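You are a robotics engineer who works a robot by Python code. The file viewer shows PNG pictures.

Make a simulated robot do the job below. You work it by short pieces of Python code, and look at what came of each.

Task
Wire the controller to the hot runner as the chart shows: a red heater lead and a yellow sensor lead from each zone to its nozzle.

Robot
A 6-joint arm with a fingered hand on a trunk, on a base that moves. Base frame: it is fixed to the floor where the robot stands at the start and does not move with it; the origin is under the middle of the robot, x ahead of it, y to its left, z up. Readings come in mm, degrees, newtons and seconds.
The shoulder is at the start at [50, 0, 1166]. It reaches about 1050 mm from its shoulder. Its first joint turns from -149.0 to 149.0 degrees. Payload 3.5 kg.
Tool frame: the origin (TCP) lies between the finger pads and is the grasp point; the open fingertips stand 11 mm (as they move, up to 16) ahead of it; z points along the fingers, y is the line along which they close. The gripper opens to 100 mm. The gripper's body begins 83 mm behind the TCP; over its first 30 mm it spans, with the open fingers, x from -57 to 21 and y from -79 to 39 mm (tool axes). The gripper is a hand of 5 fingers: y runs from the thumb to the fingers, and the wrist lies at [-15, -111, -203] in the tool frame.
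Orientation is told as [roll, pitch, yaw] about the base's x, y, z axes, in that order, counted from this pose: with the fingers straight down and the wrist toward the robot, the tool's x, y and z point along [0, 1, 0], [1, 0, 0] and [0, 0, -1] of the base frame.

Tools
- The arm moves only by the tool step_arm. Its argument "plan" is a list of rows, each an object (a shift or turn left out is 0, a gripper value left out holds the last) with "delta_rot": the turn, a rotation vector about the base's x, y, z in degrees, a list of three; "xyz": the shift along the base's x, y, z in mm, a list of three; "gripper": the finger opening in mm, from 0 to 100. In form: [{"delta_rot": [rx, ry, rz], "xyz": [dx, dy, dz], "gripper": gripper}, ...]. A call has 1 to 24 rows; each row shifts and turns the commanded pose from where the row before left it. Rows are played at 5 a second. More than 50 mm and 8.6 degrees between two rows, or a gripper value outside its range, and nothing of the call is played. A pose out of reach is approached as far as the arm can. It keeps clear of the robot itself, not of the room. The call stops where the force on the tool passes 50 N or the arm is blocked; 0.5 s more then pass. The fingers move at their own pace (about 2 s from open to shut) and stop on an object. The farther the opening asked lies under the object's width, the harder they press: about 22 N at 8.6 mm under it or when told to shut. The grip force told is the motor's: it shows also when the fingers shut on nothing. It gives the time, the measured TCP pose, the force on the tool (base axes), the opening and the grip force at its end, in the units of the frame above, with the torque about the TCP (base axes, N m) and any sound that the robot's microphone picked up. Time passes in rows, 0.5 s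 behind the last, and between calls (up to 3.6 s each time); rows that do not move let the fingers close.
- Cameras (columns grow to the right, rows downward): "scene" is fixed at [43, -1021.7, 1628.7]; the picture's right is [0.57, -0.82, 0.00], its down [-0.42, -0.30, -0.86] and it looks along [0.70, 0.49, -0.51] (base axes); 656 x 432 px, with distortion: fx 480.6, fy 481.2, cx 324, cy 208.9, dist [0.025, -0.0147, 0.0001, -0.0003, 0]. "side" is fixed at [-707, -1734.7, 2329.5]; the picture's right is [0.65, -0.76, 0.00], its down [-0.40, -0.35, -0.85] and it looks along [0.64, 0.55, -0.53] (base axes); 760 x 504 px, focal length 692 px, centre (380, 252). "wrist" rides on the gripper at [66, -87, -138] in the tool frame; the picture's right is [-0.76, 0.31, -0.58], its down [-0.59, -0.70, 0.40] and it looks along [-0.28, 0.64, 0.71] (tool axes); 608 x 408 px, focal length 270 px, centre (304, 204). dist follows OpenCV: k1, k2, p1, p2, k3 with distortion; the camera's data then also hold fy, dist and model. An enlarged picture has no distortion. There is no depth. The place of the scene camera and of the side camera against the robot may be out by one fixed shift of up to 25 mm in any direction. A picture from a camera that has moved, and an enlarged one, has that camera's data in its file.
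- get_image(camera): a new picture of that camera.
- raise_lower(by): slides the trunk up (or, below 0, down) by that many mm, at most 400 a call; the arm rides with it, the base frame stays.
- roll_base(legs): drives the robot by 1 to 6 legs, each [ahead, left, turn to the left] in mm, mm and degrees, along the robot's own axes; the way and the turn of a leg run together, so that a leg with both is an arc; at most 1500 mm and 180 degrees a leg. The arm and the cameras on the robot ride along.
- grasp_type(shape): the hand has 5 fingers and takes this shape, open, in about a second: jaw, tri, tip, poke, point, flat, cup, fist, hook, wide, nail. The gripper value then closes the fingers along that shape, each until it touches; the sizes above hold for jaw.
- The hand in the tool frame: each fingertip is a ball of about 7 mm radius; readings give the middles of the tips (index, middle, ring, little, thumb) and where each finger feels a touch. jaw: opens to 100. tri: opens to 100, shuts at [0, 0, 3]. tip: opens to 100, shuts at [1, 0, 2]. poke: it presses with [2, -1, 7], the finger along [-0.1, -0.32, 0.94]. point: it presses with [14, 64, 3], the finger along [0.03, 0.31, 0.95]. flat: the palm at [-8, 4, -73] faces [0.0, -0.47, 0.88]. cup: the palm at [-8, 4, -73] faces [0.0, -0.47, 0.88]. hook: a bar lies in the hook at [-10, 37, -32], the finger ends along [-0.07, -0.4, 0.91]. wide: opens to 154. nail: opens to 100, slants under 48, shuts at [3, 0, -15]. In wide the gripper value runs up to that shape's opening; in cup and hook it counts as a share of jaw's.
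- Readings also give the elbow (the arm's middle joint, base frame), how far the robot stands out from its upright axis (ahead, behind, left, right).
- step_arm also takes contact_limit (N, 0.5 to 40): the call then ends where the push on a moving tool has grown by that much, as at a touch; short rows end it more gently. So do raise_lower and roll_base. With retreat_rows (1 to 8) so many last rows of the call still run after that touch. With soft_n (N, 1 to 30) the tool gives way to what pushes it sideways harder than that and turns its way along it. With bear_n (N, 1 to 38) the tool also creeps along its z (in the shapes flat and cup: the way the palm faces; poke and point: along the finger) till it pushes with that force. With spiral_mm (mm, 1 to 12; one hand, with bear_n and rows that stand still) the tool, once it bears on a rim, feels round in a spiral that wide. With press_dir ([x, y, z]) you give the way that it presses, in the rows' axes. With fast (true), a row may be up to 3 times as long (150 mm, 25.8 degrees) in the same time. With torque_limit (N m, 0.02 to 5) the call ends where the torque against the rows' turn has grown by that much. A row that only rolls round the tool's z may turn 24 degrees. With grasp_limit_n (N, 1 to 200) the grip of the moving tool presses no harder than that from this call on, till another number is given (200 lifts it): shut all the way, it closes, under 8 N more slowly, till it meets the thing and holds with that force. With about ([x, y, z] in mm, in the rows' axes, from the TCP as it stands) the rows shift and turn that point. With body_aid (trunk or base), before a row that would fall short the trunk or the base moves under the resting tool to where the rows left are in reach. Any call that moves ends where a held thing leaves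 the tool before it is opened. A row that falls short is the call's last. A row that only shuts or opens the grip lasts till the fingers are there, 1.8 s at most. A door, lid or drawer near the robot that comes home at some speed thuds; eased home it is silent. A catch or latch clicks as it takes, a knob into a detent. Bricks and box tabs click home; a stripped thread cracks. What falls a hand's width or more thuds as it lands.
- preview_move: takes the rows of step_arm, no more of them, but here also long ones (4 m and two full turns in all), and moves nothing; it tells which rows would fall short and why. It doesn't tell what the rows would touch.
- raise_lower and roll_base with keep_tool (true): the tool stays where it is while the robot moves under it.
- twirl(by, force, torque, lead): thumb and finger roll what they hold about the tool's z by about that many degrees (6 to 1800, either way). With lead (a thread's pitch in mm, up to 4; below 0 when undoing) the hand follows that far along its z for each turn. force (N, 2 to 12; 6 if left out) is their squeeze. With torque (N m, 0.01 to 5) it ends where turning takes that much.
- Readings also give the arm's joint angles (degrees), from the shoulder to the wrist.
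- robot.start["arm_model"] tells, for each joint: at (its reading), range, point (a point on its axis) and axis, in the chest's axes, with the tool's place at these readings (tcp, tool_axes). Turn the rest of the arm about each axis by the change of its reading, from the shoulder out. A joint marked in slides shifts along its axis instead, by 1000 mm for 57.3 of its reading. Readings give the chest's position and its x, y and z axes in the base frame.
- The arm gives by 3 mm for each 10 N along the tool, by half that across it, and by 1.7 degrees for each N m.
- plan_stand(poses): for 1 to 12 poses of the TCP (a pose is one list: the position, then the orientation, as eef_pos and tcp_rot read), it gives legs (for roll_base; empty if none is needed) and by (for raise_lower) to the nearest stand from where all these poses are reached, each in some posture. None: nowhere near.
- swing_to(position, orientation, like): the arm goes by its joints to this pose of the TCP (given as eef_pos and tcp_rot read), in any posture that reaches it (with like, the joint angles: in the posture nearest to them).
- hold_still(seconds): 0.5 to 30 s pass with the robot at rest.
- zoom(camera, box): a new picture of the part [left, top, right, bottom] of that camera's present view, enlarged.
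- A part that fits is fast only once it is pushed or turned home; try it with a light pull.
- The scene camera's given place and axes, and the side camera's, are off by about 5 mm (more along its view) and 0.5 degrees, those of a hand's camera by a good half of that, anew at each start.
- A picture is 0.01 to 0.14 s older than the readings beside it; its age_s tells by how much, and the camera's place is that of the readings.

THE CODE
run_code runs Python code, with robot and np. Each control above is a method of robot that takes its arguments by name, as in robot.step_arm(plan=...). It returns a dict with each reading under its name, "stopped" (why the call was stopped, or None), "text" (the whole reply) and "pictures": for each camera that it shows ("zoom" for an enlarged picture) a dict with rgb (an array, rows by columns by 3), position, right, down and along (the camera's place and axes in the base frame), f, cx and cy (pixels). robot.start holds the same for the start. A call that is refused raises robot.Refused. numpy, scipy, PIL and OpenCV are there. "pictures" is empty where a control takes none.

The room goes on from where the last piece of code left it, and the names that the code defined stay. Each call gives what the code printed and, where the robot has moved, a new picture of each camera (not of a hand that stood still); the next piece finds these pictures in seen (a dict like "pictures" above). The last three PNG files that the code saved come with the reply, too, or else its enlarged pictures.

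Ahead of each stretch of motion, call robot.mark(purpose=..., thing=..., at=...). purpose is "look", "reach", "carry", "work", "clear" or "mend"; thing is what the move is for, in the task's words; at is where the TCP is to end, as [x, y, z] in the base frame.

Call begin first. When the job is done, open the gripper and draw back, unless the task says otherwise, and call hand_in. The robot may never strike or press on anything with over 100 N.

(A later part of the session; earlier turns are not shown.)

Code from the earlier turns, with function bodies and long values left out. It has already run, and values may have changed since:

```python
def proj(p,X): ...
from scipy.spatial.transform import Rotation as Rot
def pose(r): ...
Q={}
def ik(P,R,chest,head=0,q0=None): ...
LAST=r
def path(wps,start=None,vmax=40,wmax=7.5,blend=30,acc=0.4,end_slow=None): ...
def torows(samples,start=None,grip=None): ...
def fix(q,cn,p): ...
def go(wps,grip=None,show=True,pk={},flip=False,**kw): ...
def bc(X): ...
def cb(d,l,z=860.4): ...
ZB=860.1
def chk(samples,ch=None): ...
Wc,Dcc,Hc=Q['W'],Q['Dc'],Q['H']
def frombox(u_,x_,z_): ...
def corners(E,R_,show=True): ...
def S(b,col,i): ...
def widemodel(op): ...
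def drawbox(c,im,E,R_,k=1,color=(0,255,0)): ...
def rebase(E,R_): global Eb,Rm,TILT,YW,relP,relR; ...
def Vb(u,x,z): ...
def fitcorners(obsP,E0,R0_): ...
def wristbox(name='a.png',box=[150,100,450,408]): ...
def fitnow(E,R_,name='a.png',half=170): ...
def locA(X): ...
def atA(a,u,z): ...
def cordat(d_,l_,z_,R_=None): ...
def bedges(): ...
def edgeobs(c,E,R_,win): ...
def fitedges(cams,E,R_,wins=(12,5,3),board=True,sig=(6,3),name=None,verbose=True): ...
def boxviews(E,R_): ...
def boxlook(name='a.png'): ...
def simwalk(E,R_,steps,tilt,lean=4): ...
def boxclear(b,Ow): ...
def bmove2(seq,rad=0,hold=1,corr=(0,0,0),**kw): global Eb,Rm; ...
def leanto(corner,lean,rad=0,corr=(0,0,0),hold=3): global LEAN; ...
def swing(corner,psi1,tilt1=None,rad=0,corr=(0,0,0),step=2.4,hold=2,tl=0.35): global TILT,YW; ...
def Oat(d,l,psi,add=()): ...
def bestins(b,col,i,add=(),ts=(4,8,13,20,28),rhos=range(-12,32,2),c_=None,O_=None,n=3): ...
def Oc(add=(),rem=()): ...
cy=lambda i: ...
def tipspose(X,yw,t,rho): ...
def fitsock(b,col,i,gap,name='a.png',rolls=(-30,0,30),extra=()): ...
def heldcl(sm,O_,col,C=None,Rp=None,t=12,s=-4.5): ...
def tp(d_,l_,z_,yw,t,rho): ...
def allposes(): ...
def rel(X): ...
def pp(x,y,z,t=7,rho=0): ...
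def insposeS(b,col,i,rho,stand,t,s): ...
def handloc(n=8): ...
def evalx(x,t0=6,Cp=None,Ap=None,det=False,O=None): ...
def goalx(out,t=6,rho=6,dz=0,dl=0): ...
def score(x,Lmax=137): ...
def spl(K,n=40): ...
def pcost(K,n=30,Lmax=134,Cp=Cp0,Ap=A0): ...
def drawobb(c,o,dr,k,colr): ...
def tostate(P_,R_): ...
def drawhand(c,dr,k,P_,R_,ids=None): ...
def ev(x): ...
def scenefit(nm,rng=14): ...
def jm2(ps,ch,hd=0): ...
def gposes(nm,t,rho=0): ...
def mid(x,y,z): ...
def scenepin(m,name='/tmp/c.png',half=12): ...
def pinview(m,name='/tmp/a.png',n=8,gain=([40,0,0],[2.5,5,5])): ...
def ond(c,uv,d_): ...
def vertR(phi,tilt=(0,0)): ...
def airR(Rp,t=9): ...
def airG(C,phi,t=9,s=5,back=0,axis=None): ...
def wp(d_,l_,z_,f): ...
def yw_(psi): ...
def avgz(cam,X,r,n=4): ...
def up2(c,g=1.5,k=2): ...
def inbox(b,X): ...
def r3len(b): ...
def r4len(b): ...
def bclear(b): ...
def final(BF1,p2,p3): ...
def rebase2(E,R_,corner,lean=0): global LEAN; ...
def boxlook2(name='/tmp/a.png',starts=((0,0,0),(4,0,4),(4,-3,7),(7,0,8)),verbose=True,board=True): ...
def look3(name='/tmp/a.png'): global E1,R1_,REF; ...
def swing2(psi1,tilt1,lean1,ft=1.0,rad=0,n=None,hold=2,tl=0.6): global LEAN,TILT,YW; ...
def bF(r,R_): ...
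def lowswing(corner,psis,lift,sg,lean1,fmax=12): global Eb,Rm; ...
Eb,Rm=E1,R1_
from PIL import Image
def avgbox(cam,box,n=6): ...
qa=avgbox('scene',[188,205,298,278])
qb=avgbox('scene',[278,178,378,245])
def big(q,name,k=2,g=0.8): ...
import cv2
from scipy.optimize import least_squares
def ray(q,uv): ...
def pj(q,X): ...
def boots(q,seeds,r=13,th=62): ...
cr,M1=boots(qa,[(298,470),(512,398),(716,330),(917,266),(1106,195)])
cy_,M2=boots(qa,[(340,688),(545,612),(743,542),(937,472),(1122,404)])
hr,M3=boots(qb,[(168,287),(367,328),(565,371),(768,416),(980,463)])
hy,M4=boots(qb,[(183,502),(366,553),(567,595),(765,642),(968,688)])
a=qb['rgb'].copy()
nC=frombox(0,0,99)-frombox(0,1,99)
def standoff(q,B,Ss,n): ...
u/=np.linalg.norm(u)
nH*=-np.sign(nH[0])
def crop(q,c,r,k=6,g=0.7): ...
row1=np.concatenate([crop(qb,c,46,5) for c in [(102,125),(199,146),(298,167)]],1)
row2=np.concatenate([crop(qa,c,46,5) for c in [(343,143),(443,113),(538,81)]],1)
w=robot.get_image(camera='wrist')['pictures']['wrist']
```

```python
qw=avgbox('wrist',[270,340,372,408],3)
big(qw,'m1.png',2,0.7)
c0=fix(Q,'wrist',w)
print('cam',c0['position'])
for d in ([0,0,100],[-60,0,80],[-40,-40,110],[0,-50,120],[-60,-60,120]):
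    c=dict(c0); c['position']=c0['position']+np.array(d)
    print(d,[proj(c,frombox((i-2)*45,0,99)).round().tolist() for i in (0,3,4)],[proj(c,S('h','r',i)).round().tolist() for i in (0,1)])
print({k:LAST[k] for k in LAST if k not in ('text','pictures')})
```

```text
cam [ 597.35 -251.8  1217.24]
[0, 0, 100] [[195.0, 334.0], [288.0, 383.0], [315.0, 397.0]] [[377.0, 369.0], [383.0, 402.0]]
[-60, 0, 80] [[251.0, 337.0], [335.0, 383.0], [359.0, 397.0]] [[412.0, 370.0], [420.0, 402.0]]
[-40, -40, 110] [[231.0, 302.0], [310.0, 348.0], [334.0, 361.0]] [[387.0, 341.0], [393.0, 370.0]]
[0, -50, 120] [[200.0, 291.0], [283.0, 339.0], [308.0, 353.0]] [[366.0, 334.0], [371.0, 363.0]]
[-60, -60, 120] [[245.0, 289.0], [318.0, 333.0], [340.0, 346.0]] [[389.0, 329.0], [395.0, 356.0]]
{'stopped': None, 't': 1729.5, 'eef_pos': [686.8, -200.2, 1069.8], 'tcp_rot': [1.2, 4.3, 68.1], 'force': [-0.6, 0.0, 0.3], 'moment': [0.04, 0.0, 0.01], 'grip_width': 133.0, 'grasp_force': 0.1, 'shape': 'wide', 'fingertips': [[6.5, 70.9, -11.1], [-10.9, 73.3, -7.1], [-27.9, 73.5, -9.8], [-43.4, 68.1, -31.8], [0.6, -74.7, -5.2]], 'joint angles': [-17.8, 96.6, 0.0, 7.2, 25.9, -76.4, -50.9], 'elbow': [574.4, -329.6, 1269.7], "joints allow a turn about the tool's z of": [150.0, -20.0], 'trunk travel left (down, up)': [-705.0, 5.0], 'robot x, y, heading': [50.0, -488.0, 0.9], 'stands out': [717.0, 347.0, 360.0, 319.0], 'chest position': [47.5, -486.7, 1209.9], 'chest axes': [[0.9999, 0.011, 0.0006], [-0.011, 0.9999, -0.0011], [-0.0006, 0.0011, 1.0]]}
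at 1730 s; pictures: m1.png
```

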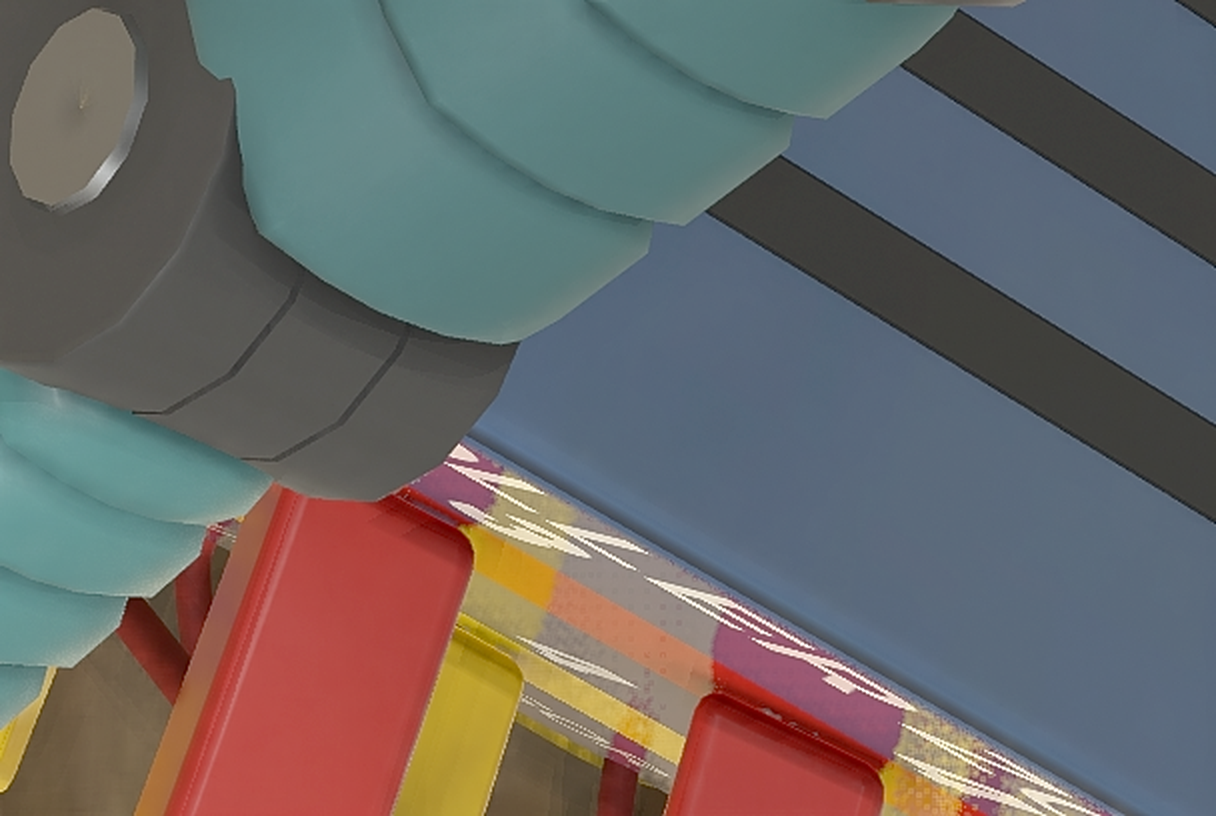

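```python
P0,R0=pose(LAST)
for d in ([-60,0,80],[-40,-40,110],[0,-50,120],[-60,-60,120],[-60,-30,130],[-80,0,140],[-40,-20,140]):
    sm=path([(P0+np.array(d),R0)],vmax=35)
    print(d,len(sm),chk(sm),jm2(sm,LAST['chest position'],0.6),ik(*sm[-1],np.array(LAST['chest position']),0.6).round(1))
```

```text
[-60, 0, 80] 11 [(0, 'self', np.float64(-28.5)), (1, 'self', np.float64(-25.4)), (2, 'self', np.float64(-22.2)), (3, 'self', np.float64(-18.5)), (4, 'self', np.float64(-14.3)), (5, 'self', np.float64(-10.1)), (6, 'self', np.float64(-5.0))] -28 [-20.  105.4   0.    4.9  24.3 -83.3 -45.2]
[-40, -40, 110] 11 [(0, 'self', np.float64(-28.6)), (1, 'self', np.float64(-25.9)), (2, 'self', np.float64(-23.2)), (3, 'self', np.float64(-20.0)), (4, 'self', np.float64(-16.3)), (5, 'self', np.float64(-12.6)), (6, 'self', np.float64(-8.6)), (7, 'self', np.float64(-2.4))] -28 [-15.3 108.1   0.    5.8  25.9 -87.6 -48.1]
[0, -50, 120] 11 [(0, 'self', np.float64(-28.7)), (1, 'self', np.float64(-26.1)), (2, 'self', np.float64(-23.5)), (3, 'self', np.float64(-20.5)), (4, 'self', np.float64(-16.9)), (5, 'self', np.float64(-13.4)), (6, 'self', np.float64(-9.8)), (7, 'self', np.float64(-3.8))] -28 [-13.3 107.9   0.    7.9  26.6 -88.3 -49.9]
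[-60, -60, 120] 11 [(0, 'self', np.float64(-28.7)), (1, 'self', np.float64(-26.1)), (2, 'self', np.float64(-23.5)), (3, 'self', np.float64(-20.6)), (4, 'self', np.float64(-17.1)), (5, 'self', np.float64(-13.6)), (6, 'self', np.float64(-10.0)), (7, 'self', np.float64(-4.1))] -28 [-13.8 109.8   0.    4.6  26.4 -89.8 -48.6]
[-60, -30, 130] 11 [(0, 'self', np.float64(-28.7)), (1, 'self', np.float64(-26.0)), (2, 'self', np.float64(-23.4)), (3, 'self', np.float64(-20.2)), (4, 'self', np.float64(-16.6)), (5, 'self', np.float64(-13.0)), (6, 'self', np.float64(-8.5)), (7, 'self', np.float64(-2.3))] -28 [-16.9 110.5   0.    5.3  25.3 -89.1 -45.7]
[-80, 0, 140] 11 [(0, 'self', np.float64(-28.6)), (1, 'self', np.float64(-25.9)), (2, 'self', np.float64(-23.2)), (3, 'self', np.float64(-19.8)), (4, 'self', np.float64(-16.1)), (5, 'self', np.float64(-12.4)), (6, 'self', np.float64(-6.8)), (7, 'self', np.float64(-0.6))] -28 [-20.7 111.7   0.    5.   23.9 -88.8 -41.9]
[-40, -20, 140] 11 [(0, 'self', np.float64(-28.7)), (1, 'self', np.float64(-26.0)), (2, 'self', np.float64(-23.4)), (3, 'self', np.float64(-20.3)), (4, 'self', np.float64(-16.7)), (5, 'self', np.float64(-13.1)), (6, 'self', np.float64(-8.4)), (7, 'self', np.float64(-2.2))] -28 [-17.3 110.6   0.    6.6  25.2 -89.1 -45.3]
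at 1730 s; pictures: none, as the robot has not moved
```

```python
tgt=P0+np.array([-60,-50,125])
sm=path([(tgt,R0)],vmax=35)
rows=torows(sm)
pv=robot.preview_move(plan=rows); print(pv['text'])
if 'short' not in pv['text'].lower() or 'no row' in pv['text'].lower() or 'none' in pv['text'].lower():
    robot.mark(purpose='clear',thing='the wired controller and hot runner',at=[float(round(v)) for v in tgt])
    go([(tgt,R0)],pk=dict(vmax=35),flip=True)
```

```text
every row is in reach
fingertips at the last pose, as now bent (base frame): [[697.0, -244.0, 1206.0], [699.0, -261.0, 1202.0], [700.0, -278.0, 1205.0], [694.0, -294.0, 1227.0], [551.0, -251.0, 1200.0]]
stopped: None | t: 1732.9 | eef_pos: [624.9, -252.0, 1196.2] | tcp_rot: [0.1, -0.2, 0.3] | force: [-0.5, 0.5, 0.7] | moment: [0.02, -0.01, -0.02] | grip_width: 133.0 | grasp_force: 0.0 | fingertips: [[6.5, 70.9, -11.1], [-10.9, 73.3, -7.1], [-27.9, 73.5, -9.8], [-43.4, 68.1, -31.8], [0.6, -74.7, -5.2]] | joint angles: [-27.3, 111.8, 0.0, 1.6, -16.5, -78.5, 26.2] | joints allow a turn about the tool's z of: [70.0, -80.0]
at 1733 s; pictures: scene, wrist, side
```

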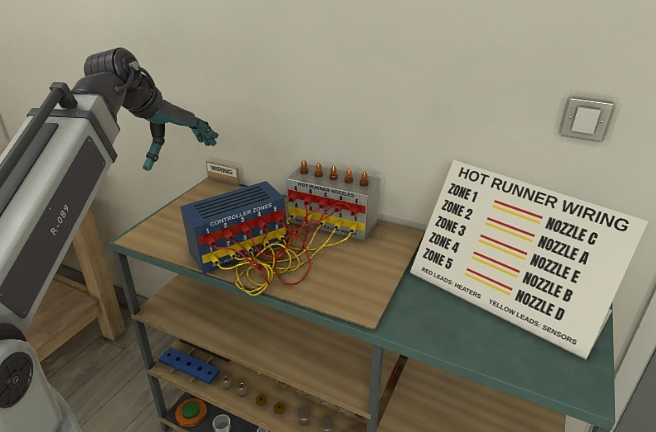

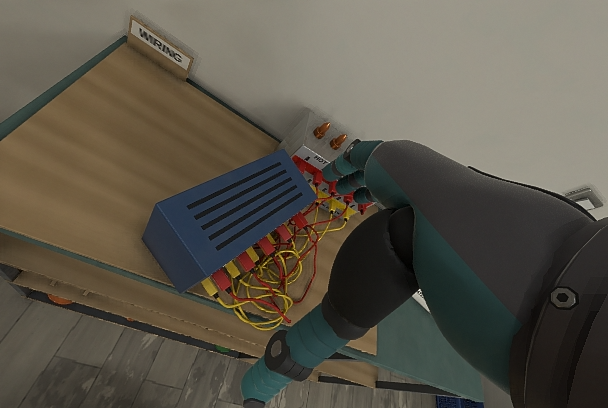

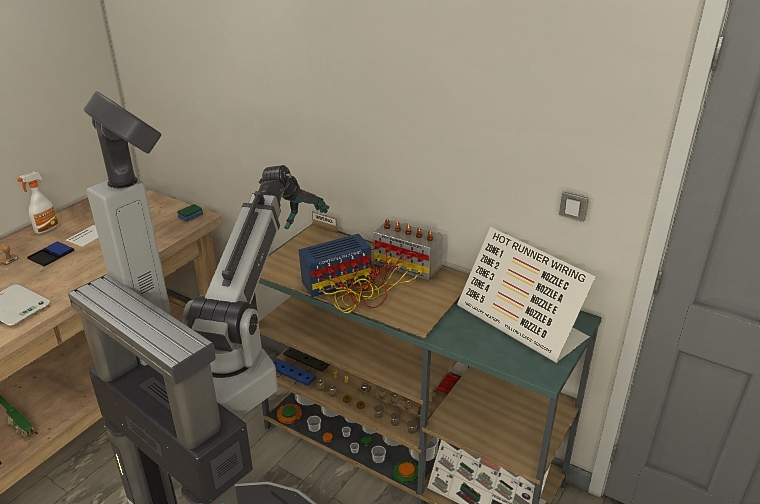

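```python
R0=np.array([[0,1,0],[1,0,0],[0,0,-1]],float).T
qa2=avgbox('scene',[188,205,298,278]); qb2=avgbox('scene',[278,178,378,245])
cr2,_=boots(qa2,[(298,470),(512,398),(716,330),(917,266),(1106,195)])
cy2,_=boots(qa2,[(340,688),(545,612),(743,542),(937,472),(1122,404)])
hr2,_=boots(qb2,[(168,287),(367,328),(565,371),(768,416),(980,463)])
hy2,_=boots(qb2,[(183,502),(366,553),(567,595),(765,642),(968,688)])
for a,b in ((cr,cr2),(cy_,cy2),(hr,hr2),(hy,hy2)): print(np.linalg.norm(a[:,:2]-b[:,:2],axis=1))
Image.fromarray(np.concatenate([qa2['rgb'][:430],qb2['rgb'][:430]],1)).save('m1.png')
qw=avgbox('wrist',[175,150,385,340],3); big(qw,'m2.png',2,0.75)
cams=[avgz('scene',frombox(0,45,70),190,3),avgz('side',frombox(0,45,70),190,3),fix(Q,'wrist',robot.get_image(camera='wrist')['pictures']['wrist'])]
E2,R2=fitedges(cams,Eb,Rm,name='m3.png')
cs=corners(E2,R2); print('centre',bc(np.mean(list(cs.values()),0)))
```

```text
[0.02 0.1  0.15 0.05 0.04]
[0.13 0.04 0.03 0.21 0.11]
[0.06 0.09 0.04 0.04 0.05]
[0.04 0.06 0.05 0.04 0.04]
n [67, 84, 148] med 0.15 psi,tilt,lean [31.9 -1.3  0.2] {'FF': ([194.0, 447.0], 3.4), 'BF': ([252.0, 355.0], 3.9)}
{'FF': ([194.0, 447.0], np.float64(3.4)), 'BF': ([252.0, 355.0], np.float64(3.9)), 'FN': ([-8.0, 321.0], np.float64(-2.1)), 'BN': ([50.0, 229.0], np.float64(-1.7))}
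centre [122.2  337.88]
at 1733 s; pictures: m1.png, m2.png, m3.png
```

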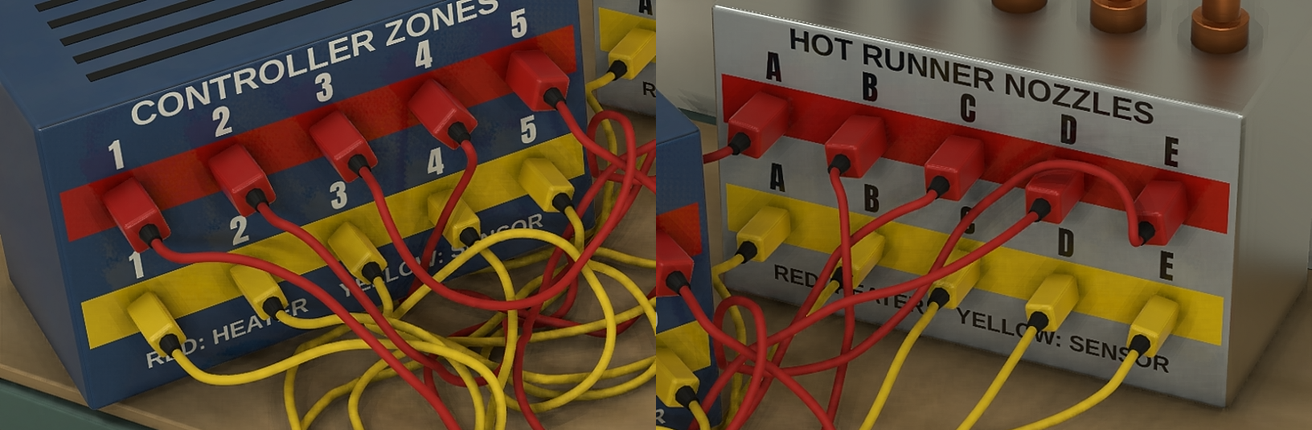

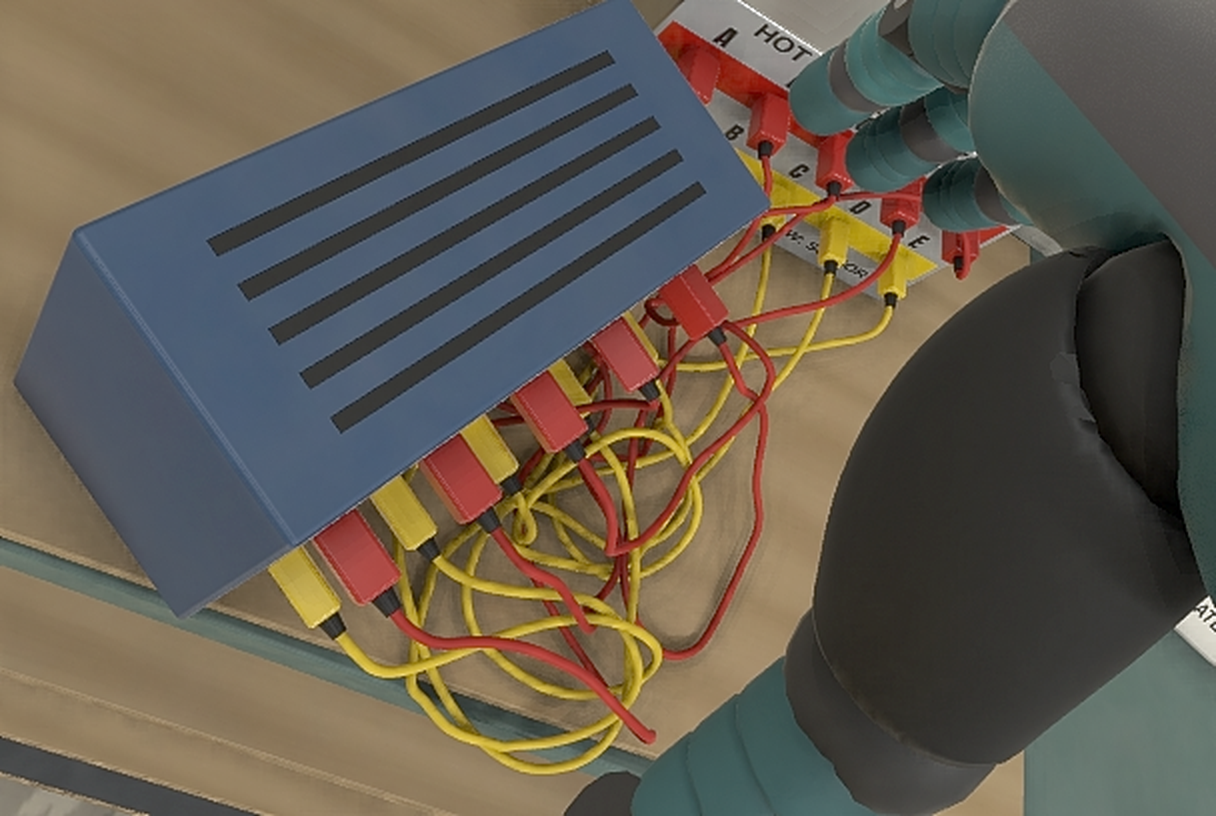

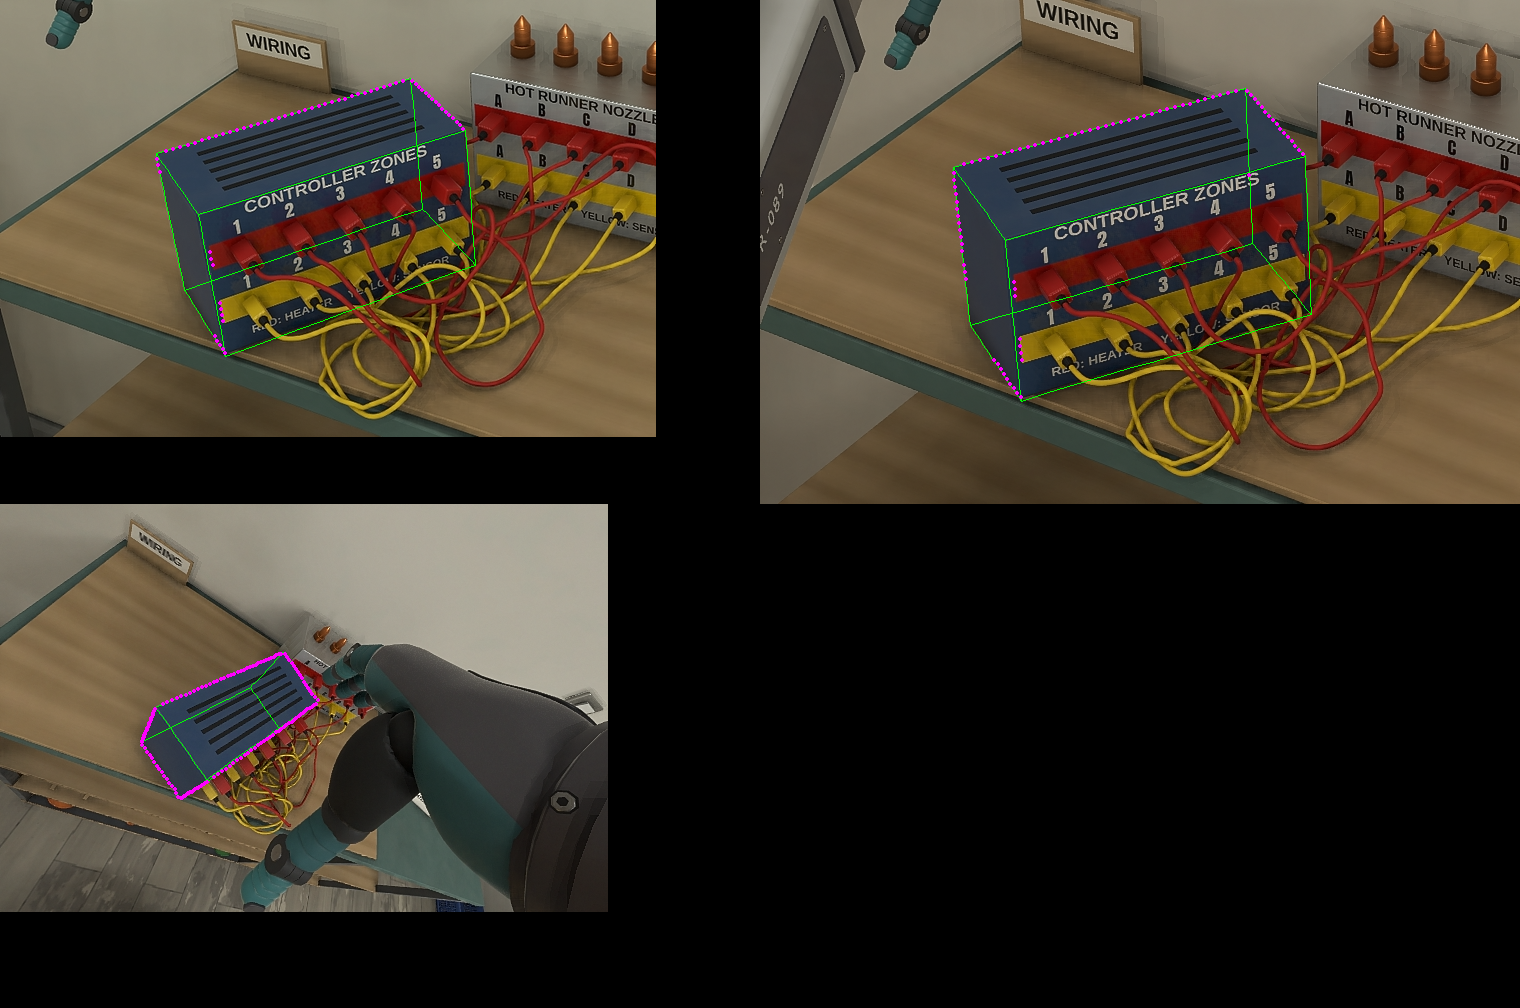

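```python
c_s=[fix(Q,k,robot.start['pictures'][k]) for k in ('scene','side')]
dR=Rot.from_euler('z',31.9-5.75,degrees=True).as_matrix()
cen=np.mean(list(cs.values()),0)
yaw=np.arctan2(R2[1,0],R2[0,0])+np.radians(31.9-5.75)
Rs=Rot.from_euler('z',yaw).as_matrix()
c_old=np.array(cb(147,326))[:2] if True else None
Es=np.r_[c_old,ZB+1]+Rs@np.array([Wc/2,0,0])
Es2,Rs2=fitedges(c_s,Es,Rs,wins=(3,2,2),board=False)
cs0=corners(Es2,Rs2); cen0=np.mean(list(cs0.values()),0)
print('shift',(cen-cen0).round(1),np.linalg.norm(cen-cen0),'turn',np.degrees(Rot.from_matrix(R2@Rs2.T).magnitude()))
im=Image.fromarray(np.asarray(c_s[0]['rgb'])); drawbox(c_s[0],im,Es2,Rs2); im.crop((160,150,320,290)).resize((960,840),Image.LANCZOS).save('m1.png')
```

```text
n [101, 111] med 0.52 psi,tilt,lean [4.5 0.8 0.5] {'FF': ([254.0, 393.0], 2.1), 'BF': ([263.0, 285.0], 3.1)}
{'FF': ([254.0, 393.0], np.float64(2.1)), 'BF': ([263.0, 285.0], np.float64(3.1)), 'FN': ([17.0, 375.0], np.float64(5.3)), 'BN': ([25.0, 266.0], np.float64(6.3))}
shift [-16.  -10.7  -3.3] 19.566884582093266 turn 27.498147426012572
at 1733 s; pictures: m1.png
```

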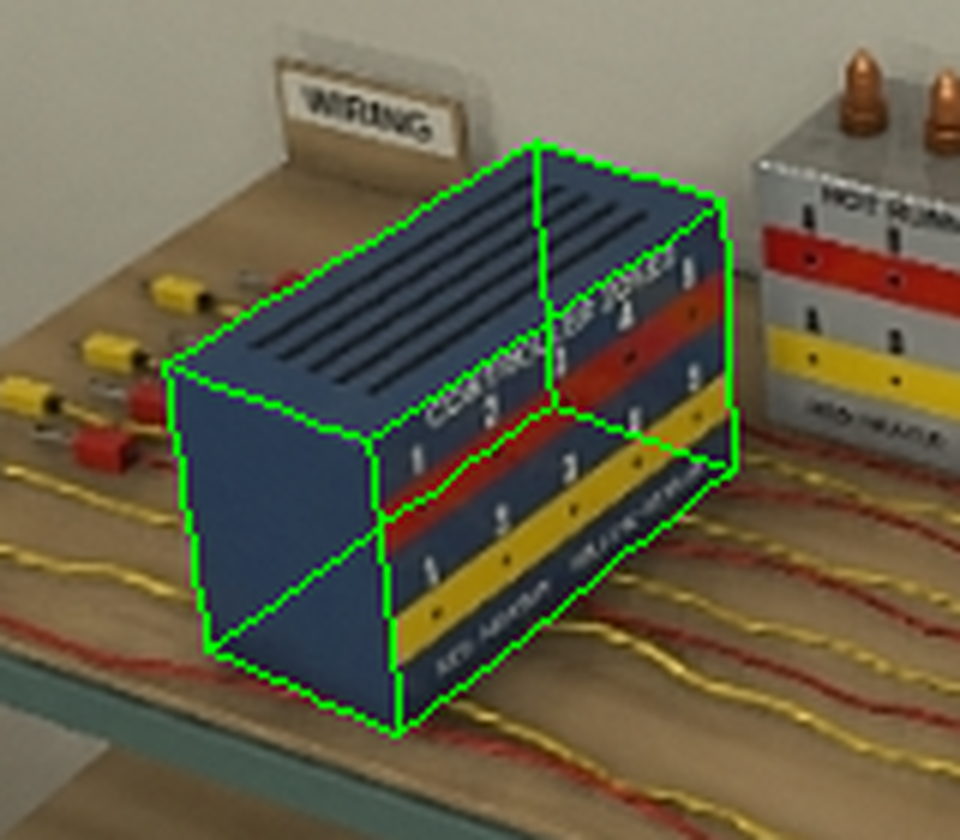

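```python
from scipy.ndimage import map_coordinates, gaussian_filter
# texture of the top face and front face from the present sharp zoom, matched against the start pictures
cz=avgz('scene',frombox(0,45,70),150,6)
def facepts():
    U,V=np.meshgrid(np.linspace(-Wc+5,-5,115),np.linspace(-Dcc/2+5,Dcc/2-5,50))
    top=np.stack([U.ravel(),V.ravel(),np.full(U.size,Hc)],1)
    U,Zz=np.meshgrid(np.linspace(-Wc+3,-3,115),np.linspace(108,Hc-2,16))
    fr=np.stack([U.ravel(),np.full(U.size,-Dcc/2),Zz.ravel()],1)
    return top,fr
top,fr=facepts()
def samp(img,uv): return map_coordinates(img,[uv[:,1],uv[:,0]],order=1,mode='nearest')
def projd(c,X,dist=None):
    d=X-c['position']; z=d@c['along']; x=(d@c['right'])/z; y=(d@c['down'])/z
    if dist is not None:
        k1,k2,p1,p2,k3=dist; r2=x*x+y*y; s=1+k1*r2+k2*r2**2
        x,y=x*s+2*p1*x*y+p2*(r2+2*x*x),y*s+p1*(r2+2*y*y)+2*p2*x*y
    return np.stack([c['cx']+c['f']*x,c['cy']+c.get('fy',c['f'])*y],1)
def avgfull(cam,n=4):
    ps=[robot.get_image(camera=cam)['pictures'][cam] for _ in range(n)]
    c=fix(Q,cam,ps[0]); c['rgb']=np.mean([k['rgb'].astype(float) for k in ps],0); return c
now=[avgfull('scene'),avgfull('side')]
gray=lambda c,s=0.7: gaussian_filter(np.asarray(c['rgb']).astype(float).mean(2),s)
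# surfaces: top face, upper strip of the front face, near end face's upper rim
U,V=np.meshgrid(np.linspace(-Wc+4,-4,115),np.linspace(-Dcc/2+4,Dcc/2-4,50)); top=np.stack([U.ravel(),V.ravel(),np.full(U.size,Hc)],1)
sets=[top,fr]
ref=[[samp(gray(c),projd(c,E2+B@R2.T,c.get('dist'))) for B in sets] for c in now]
g0=[gray(c) for c in c_s]
cc0=np.array([-Wc/2,0,Hc/2])
def hp(v,shape):
    a=v.reshape(shape); a=a-gaussian_filter(a,5); return (a/a.std()).ravel()
shapes=[(50,115),(16,115)]
for sigt in (0.05,0.5,2.0):
    def P_(x):
        Rn=Rot.from_rotvec(np.radians(x[3:])).as_matrix()@Rs; return Es2+Rs2@cc0+x[:3]-Rn@cc0,Rn
    def f(x):
        E_,R_=P_(x); o=[]
        for c,g,rf in zip(c_s,g0,ref):
            for B,r_,sh in zip(sets,rf,shapes):
                o.append((hp(samp(g,projd(c,E_+B@R_.T,c.get('dist'))),sh)-hp(r_,sh))*0.3)
        return np.concatenate(o+[x[3:5]/sigt,[((E_+R_@cc0)[2]-Hc/2-ZB-2)/2]])
    best=None
    for y0 in (-1.5,0,1.5):
        s=least_squares(f,[0,0,0,0,0,y0+0.01],diff_step=None,x_scale=[1,1,1,.5,.5,.5])
        if best is None or s.cost<best.cost: best=s
    E_,R_=P_(best.x)
    print(sigt,best.x,round(best.cost,1),'turn',round(np.degrees(Rot.from_matrix(R2@R_.T).magnitude()),1),'shift',round(np.linalg.norm(E2+R2@cc0-E_-R_@cc0),1))
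```

```text
0.05 [ 3.1   2.46 -3.36  0.03  0.02  0.12] 176.4 turn 26.3 shift 25.0
0.5 [ 4.02  3.93 -4.09  0.46  0.15  0.21] 173.0 turn 26.4 shift 26.5
2.0 [ 4.15  4.14 -4.19  0.52  0.16  0.22] 172.5 turn 26.4 shift 26.7
at 1733 s; pictures: 4277_zoom.png, 4279_zoom.png, 4281_zoom.png
```

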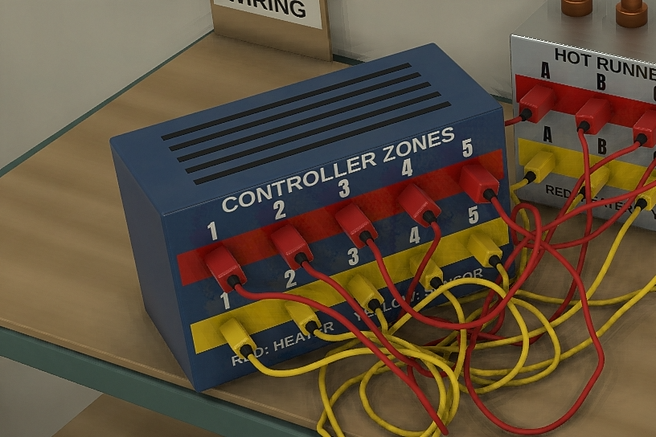

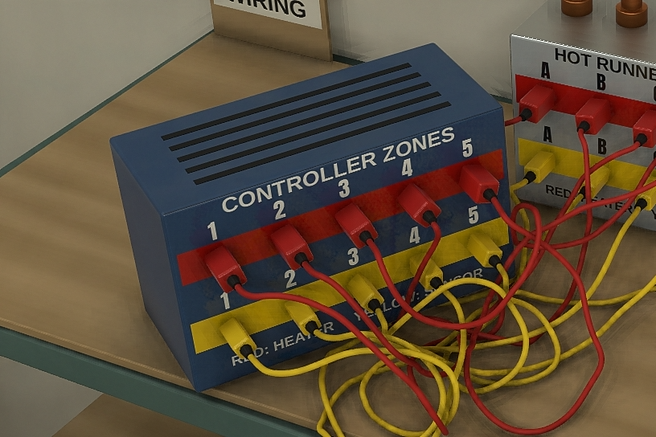

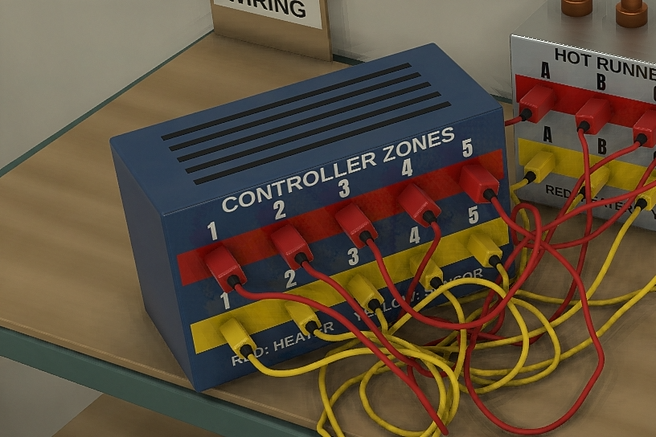

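Request:
hand_in()

```text
Handed in.
```

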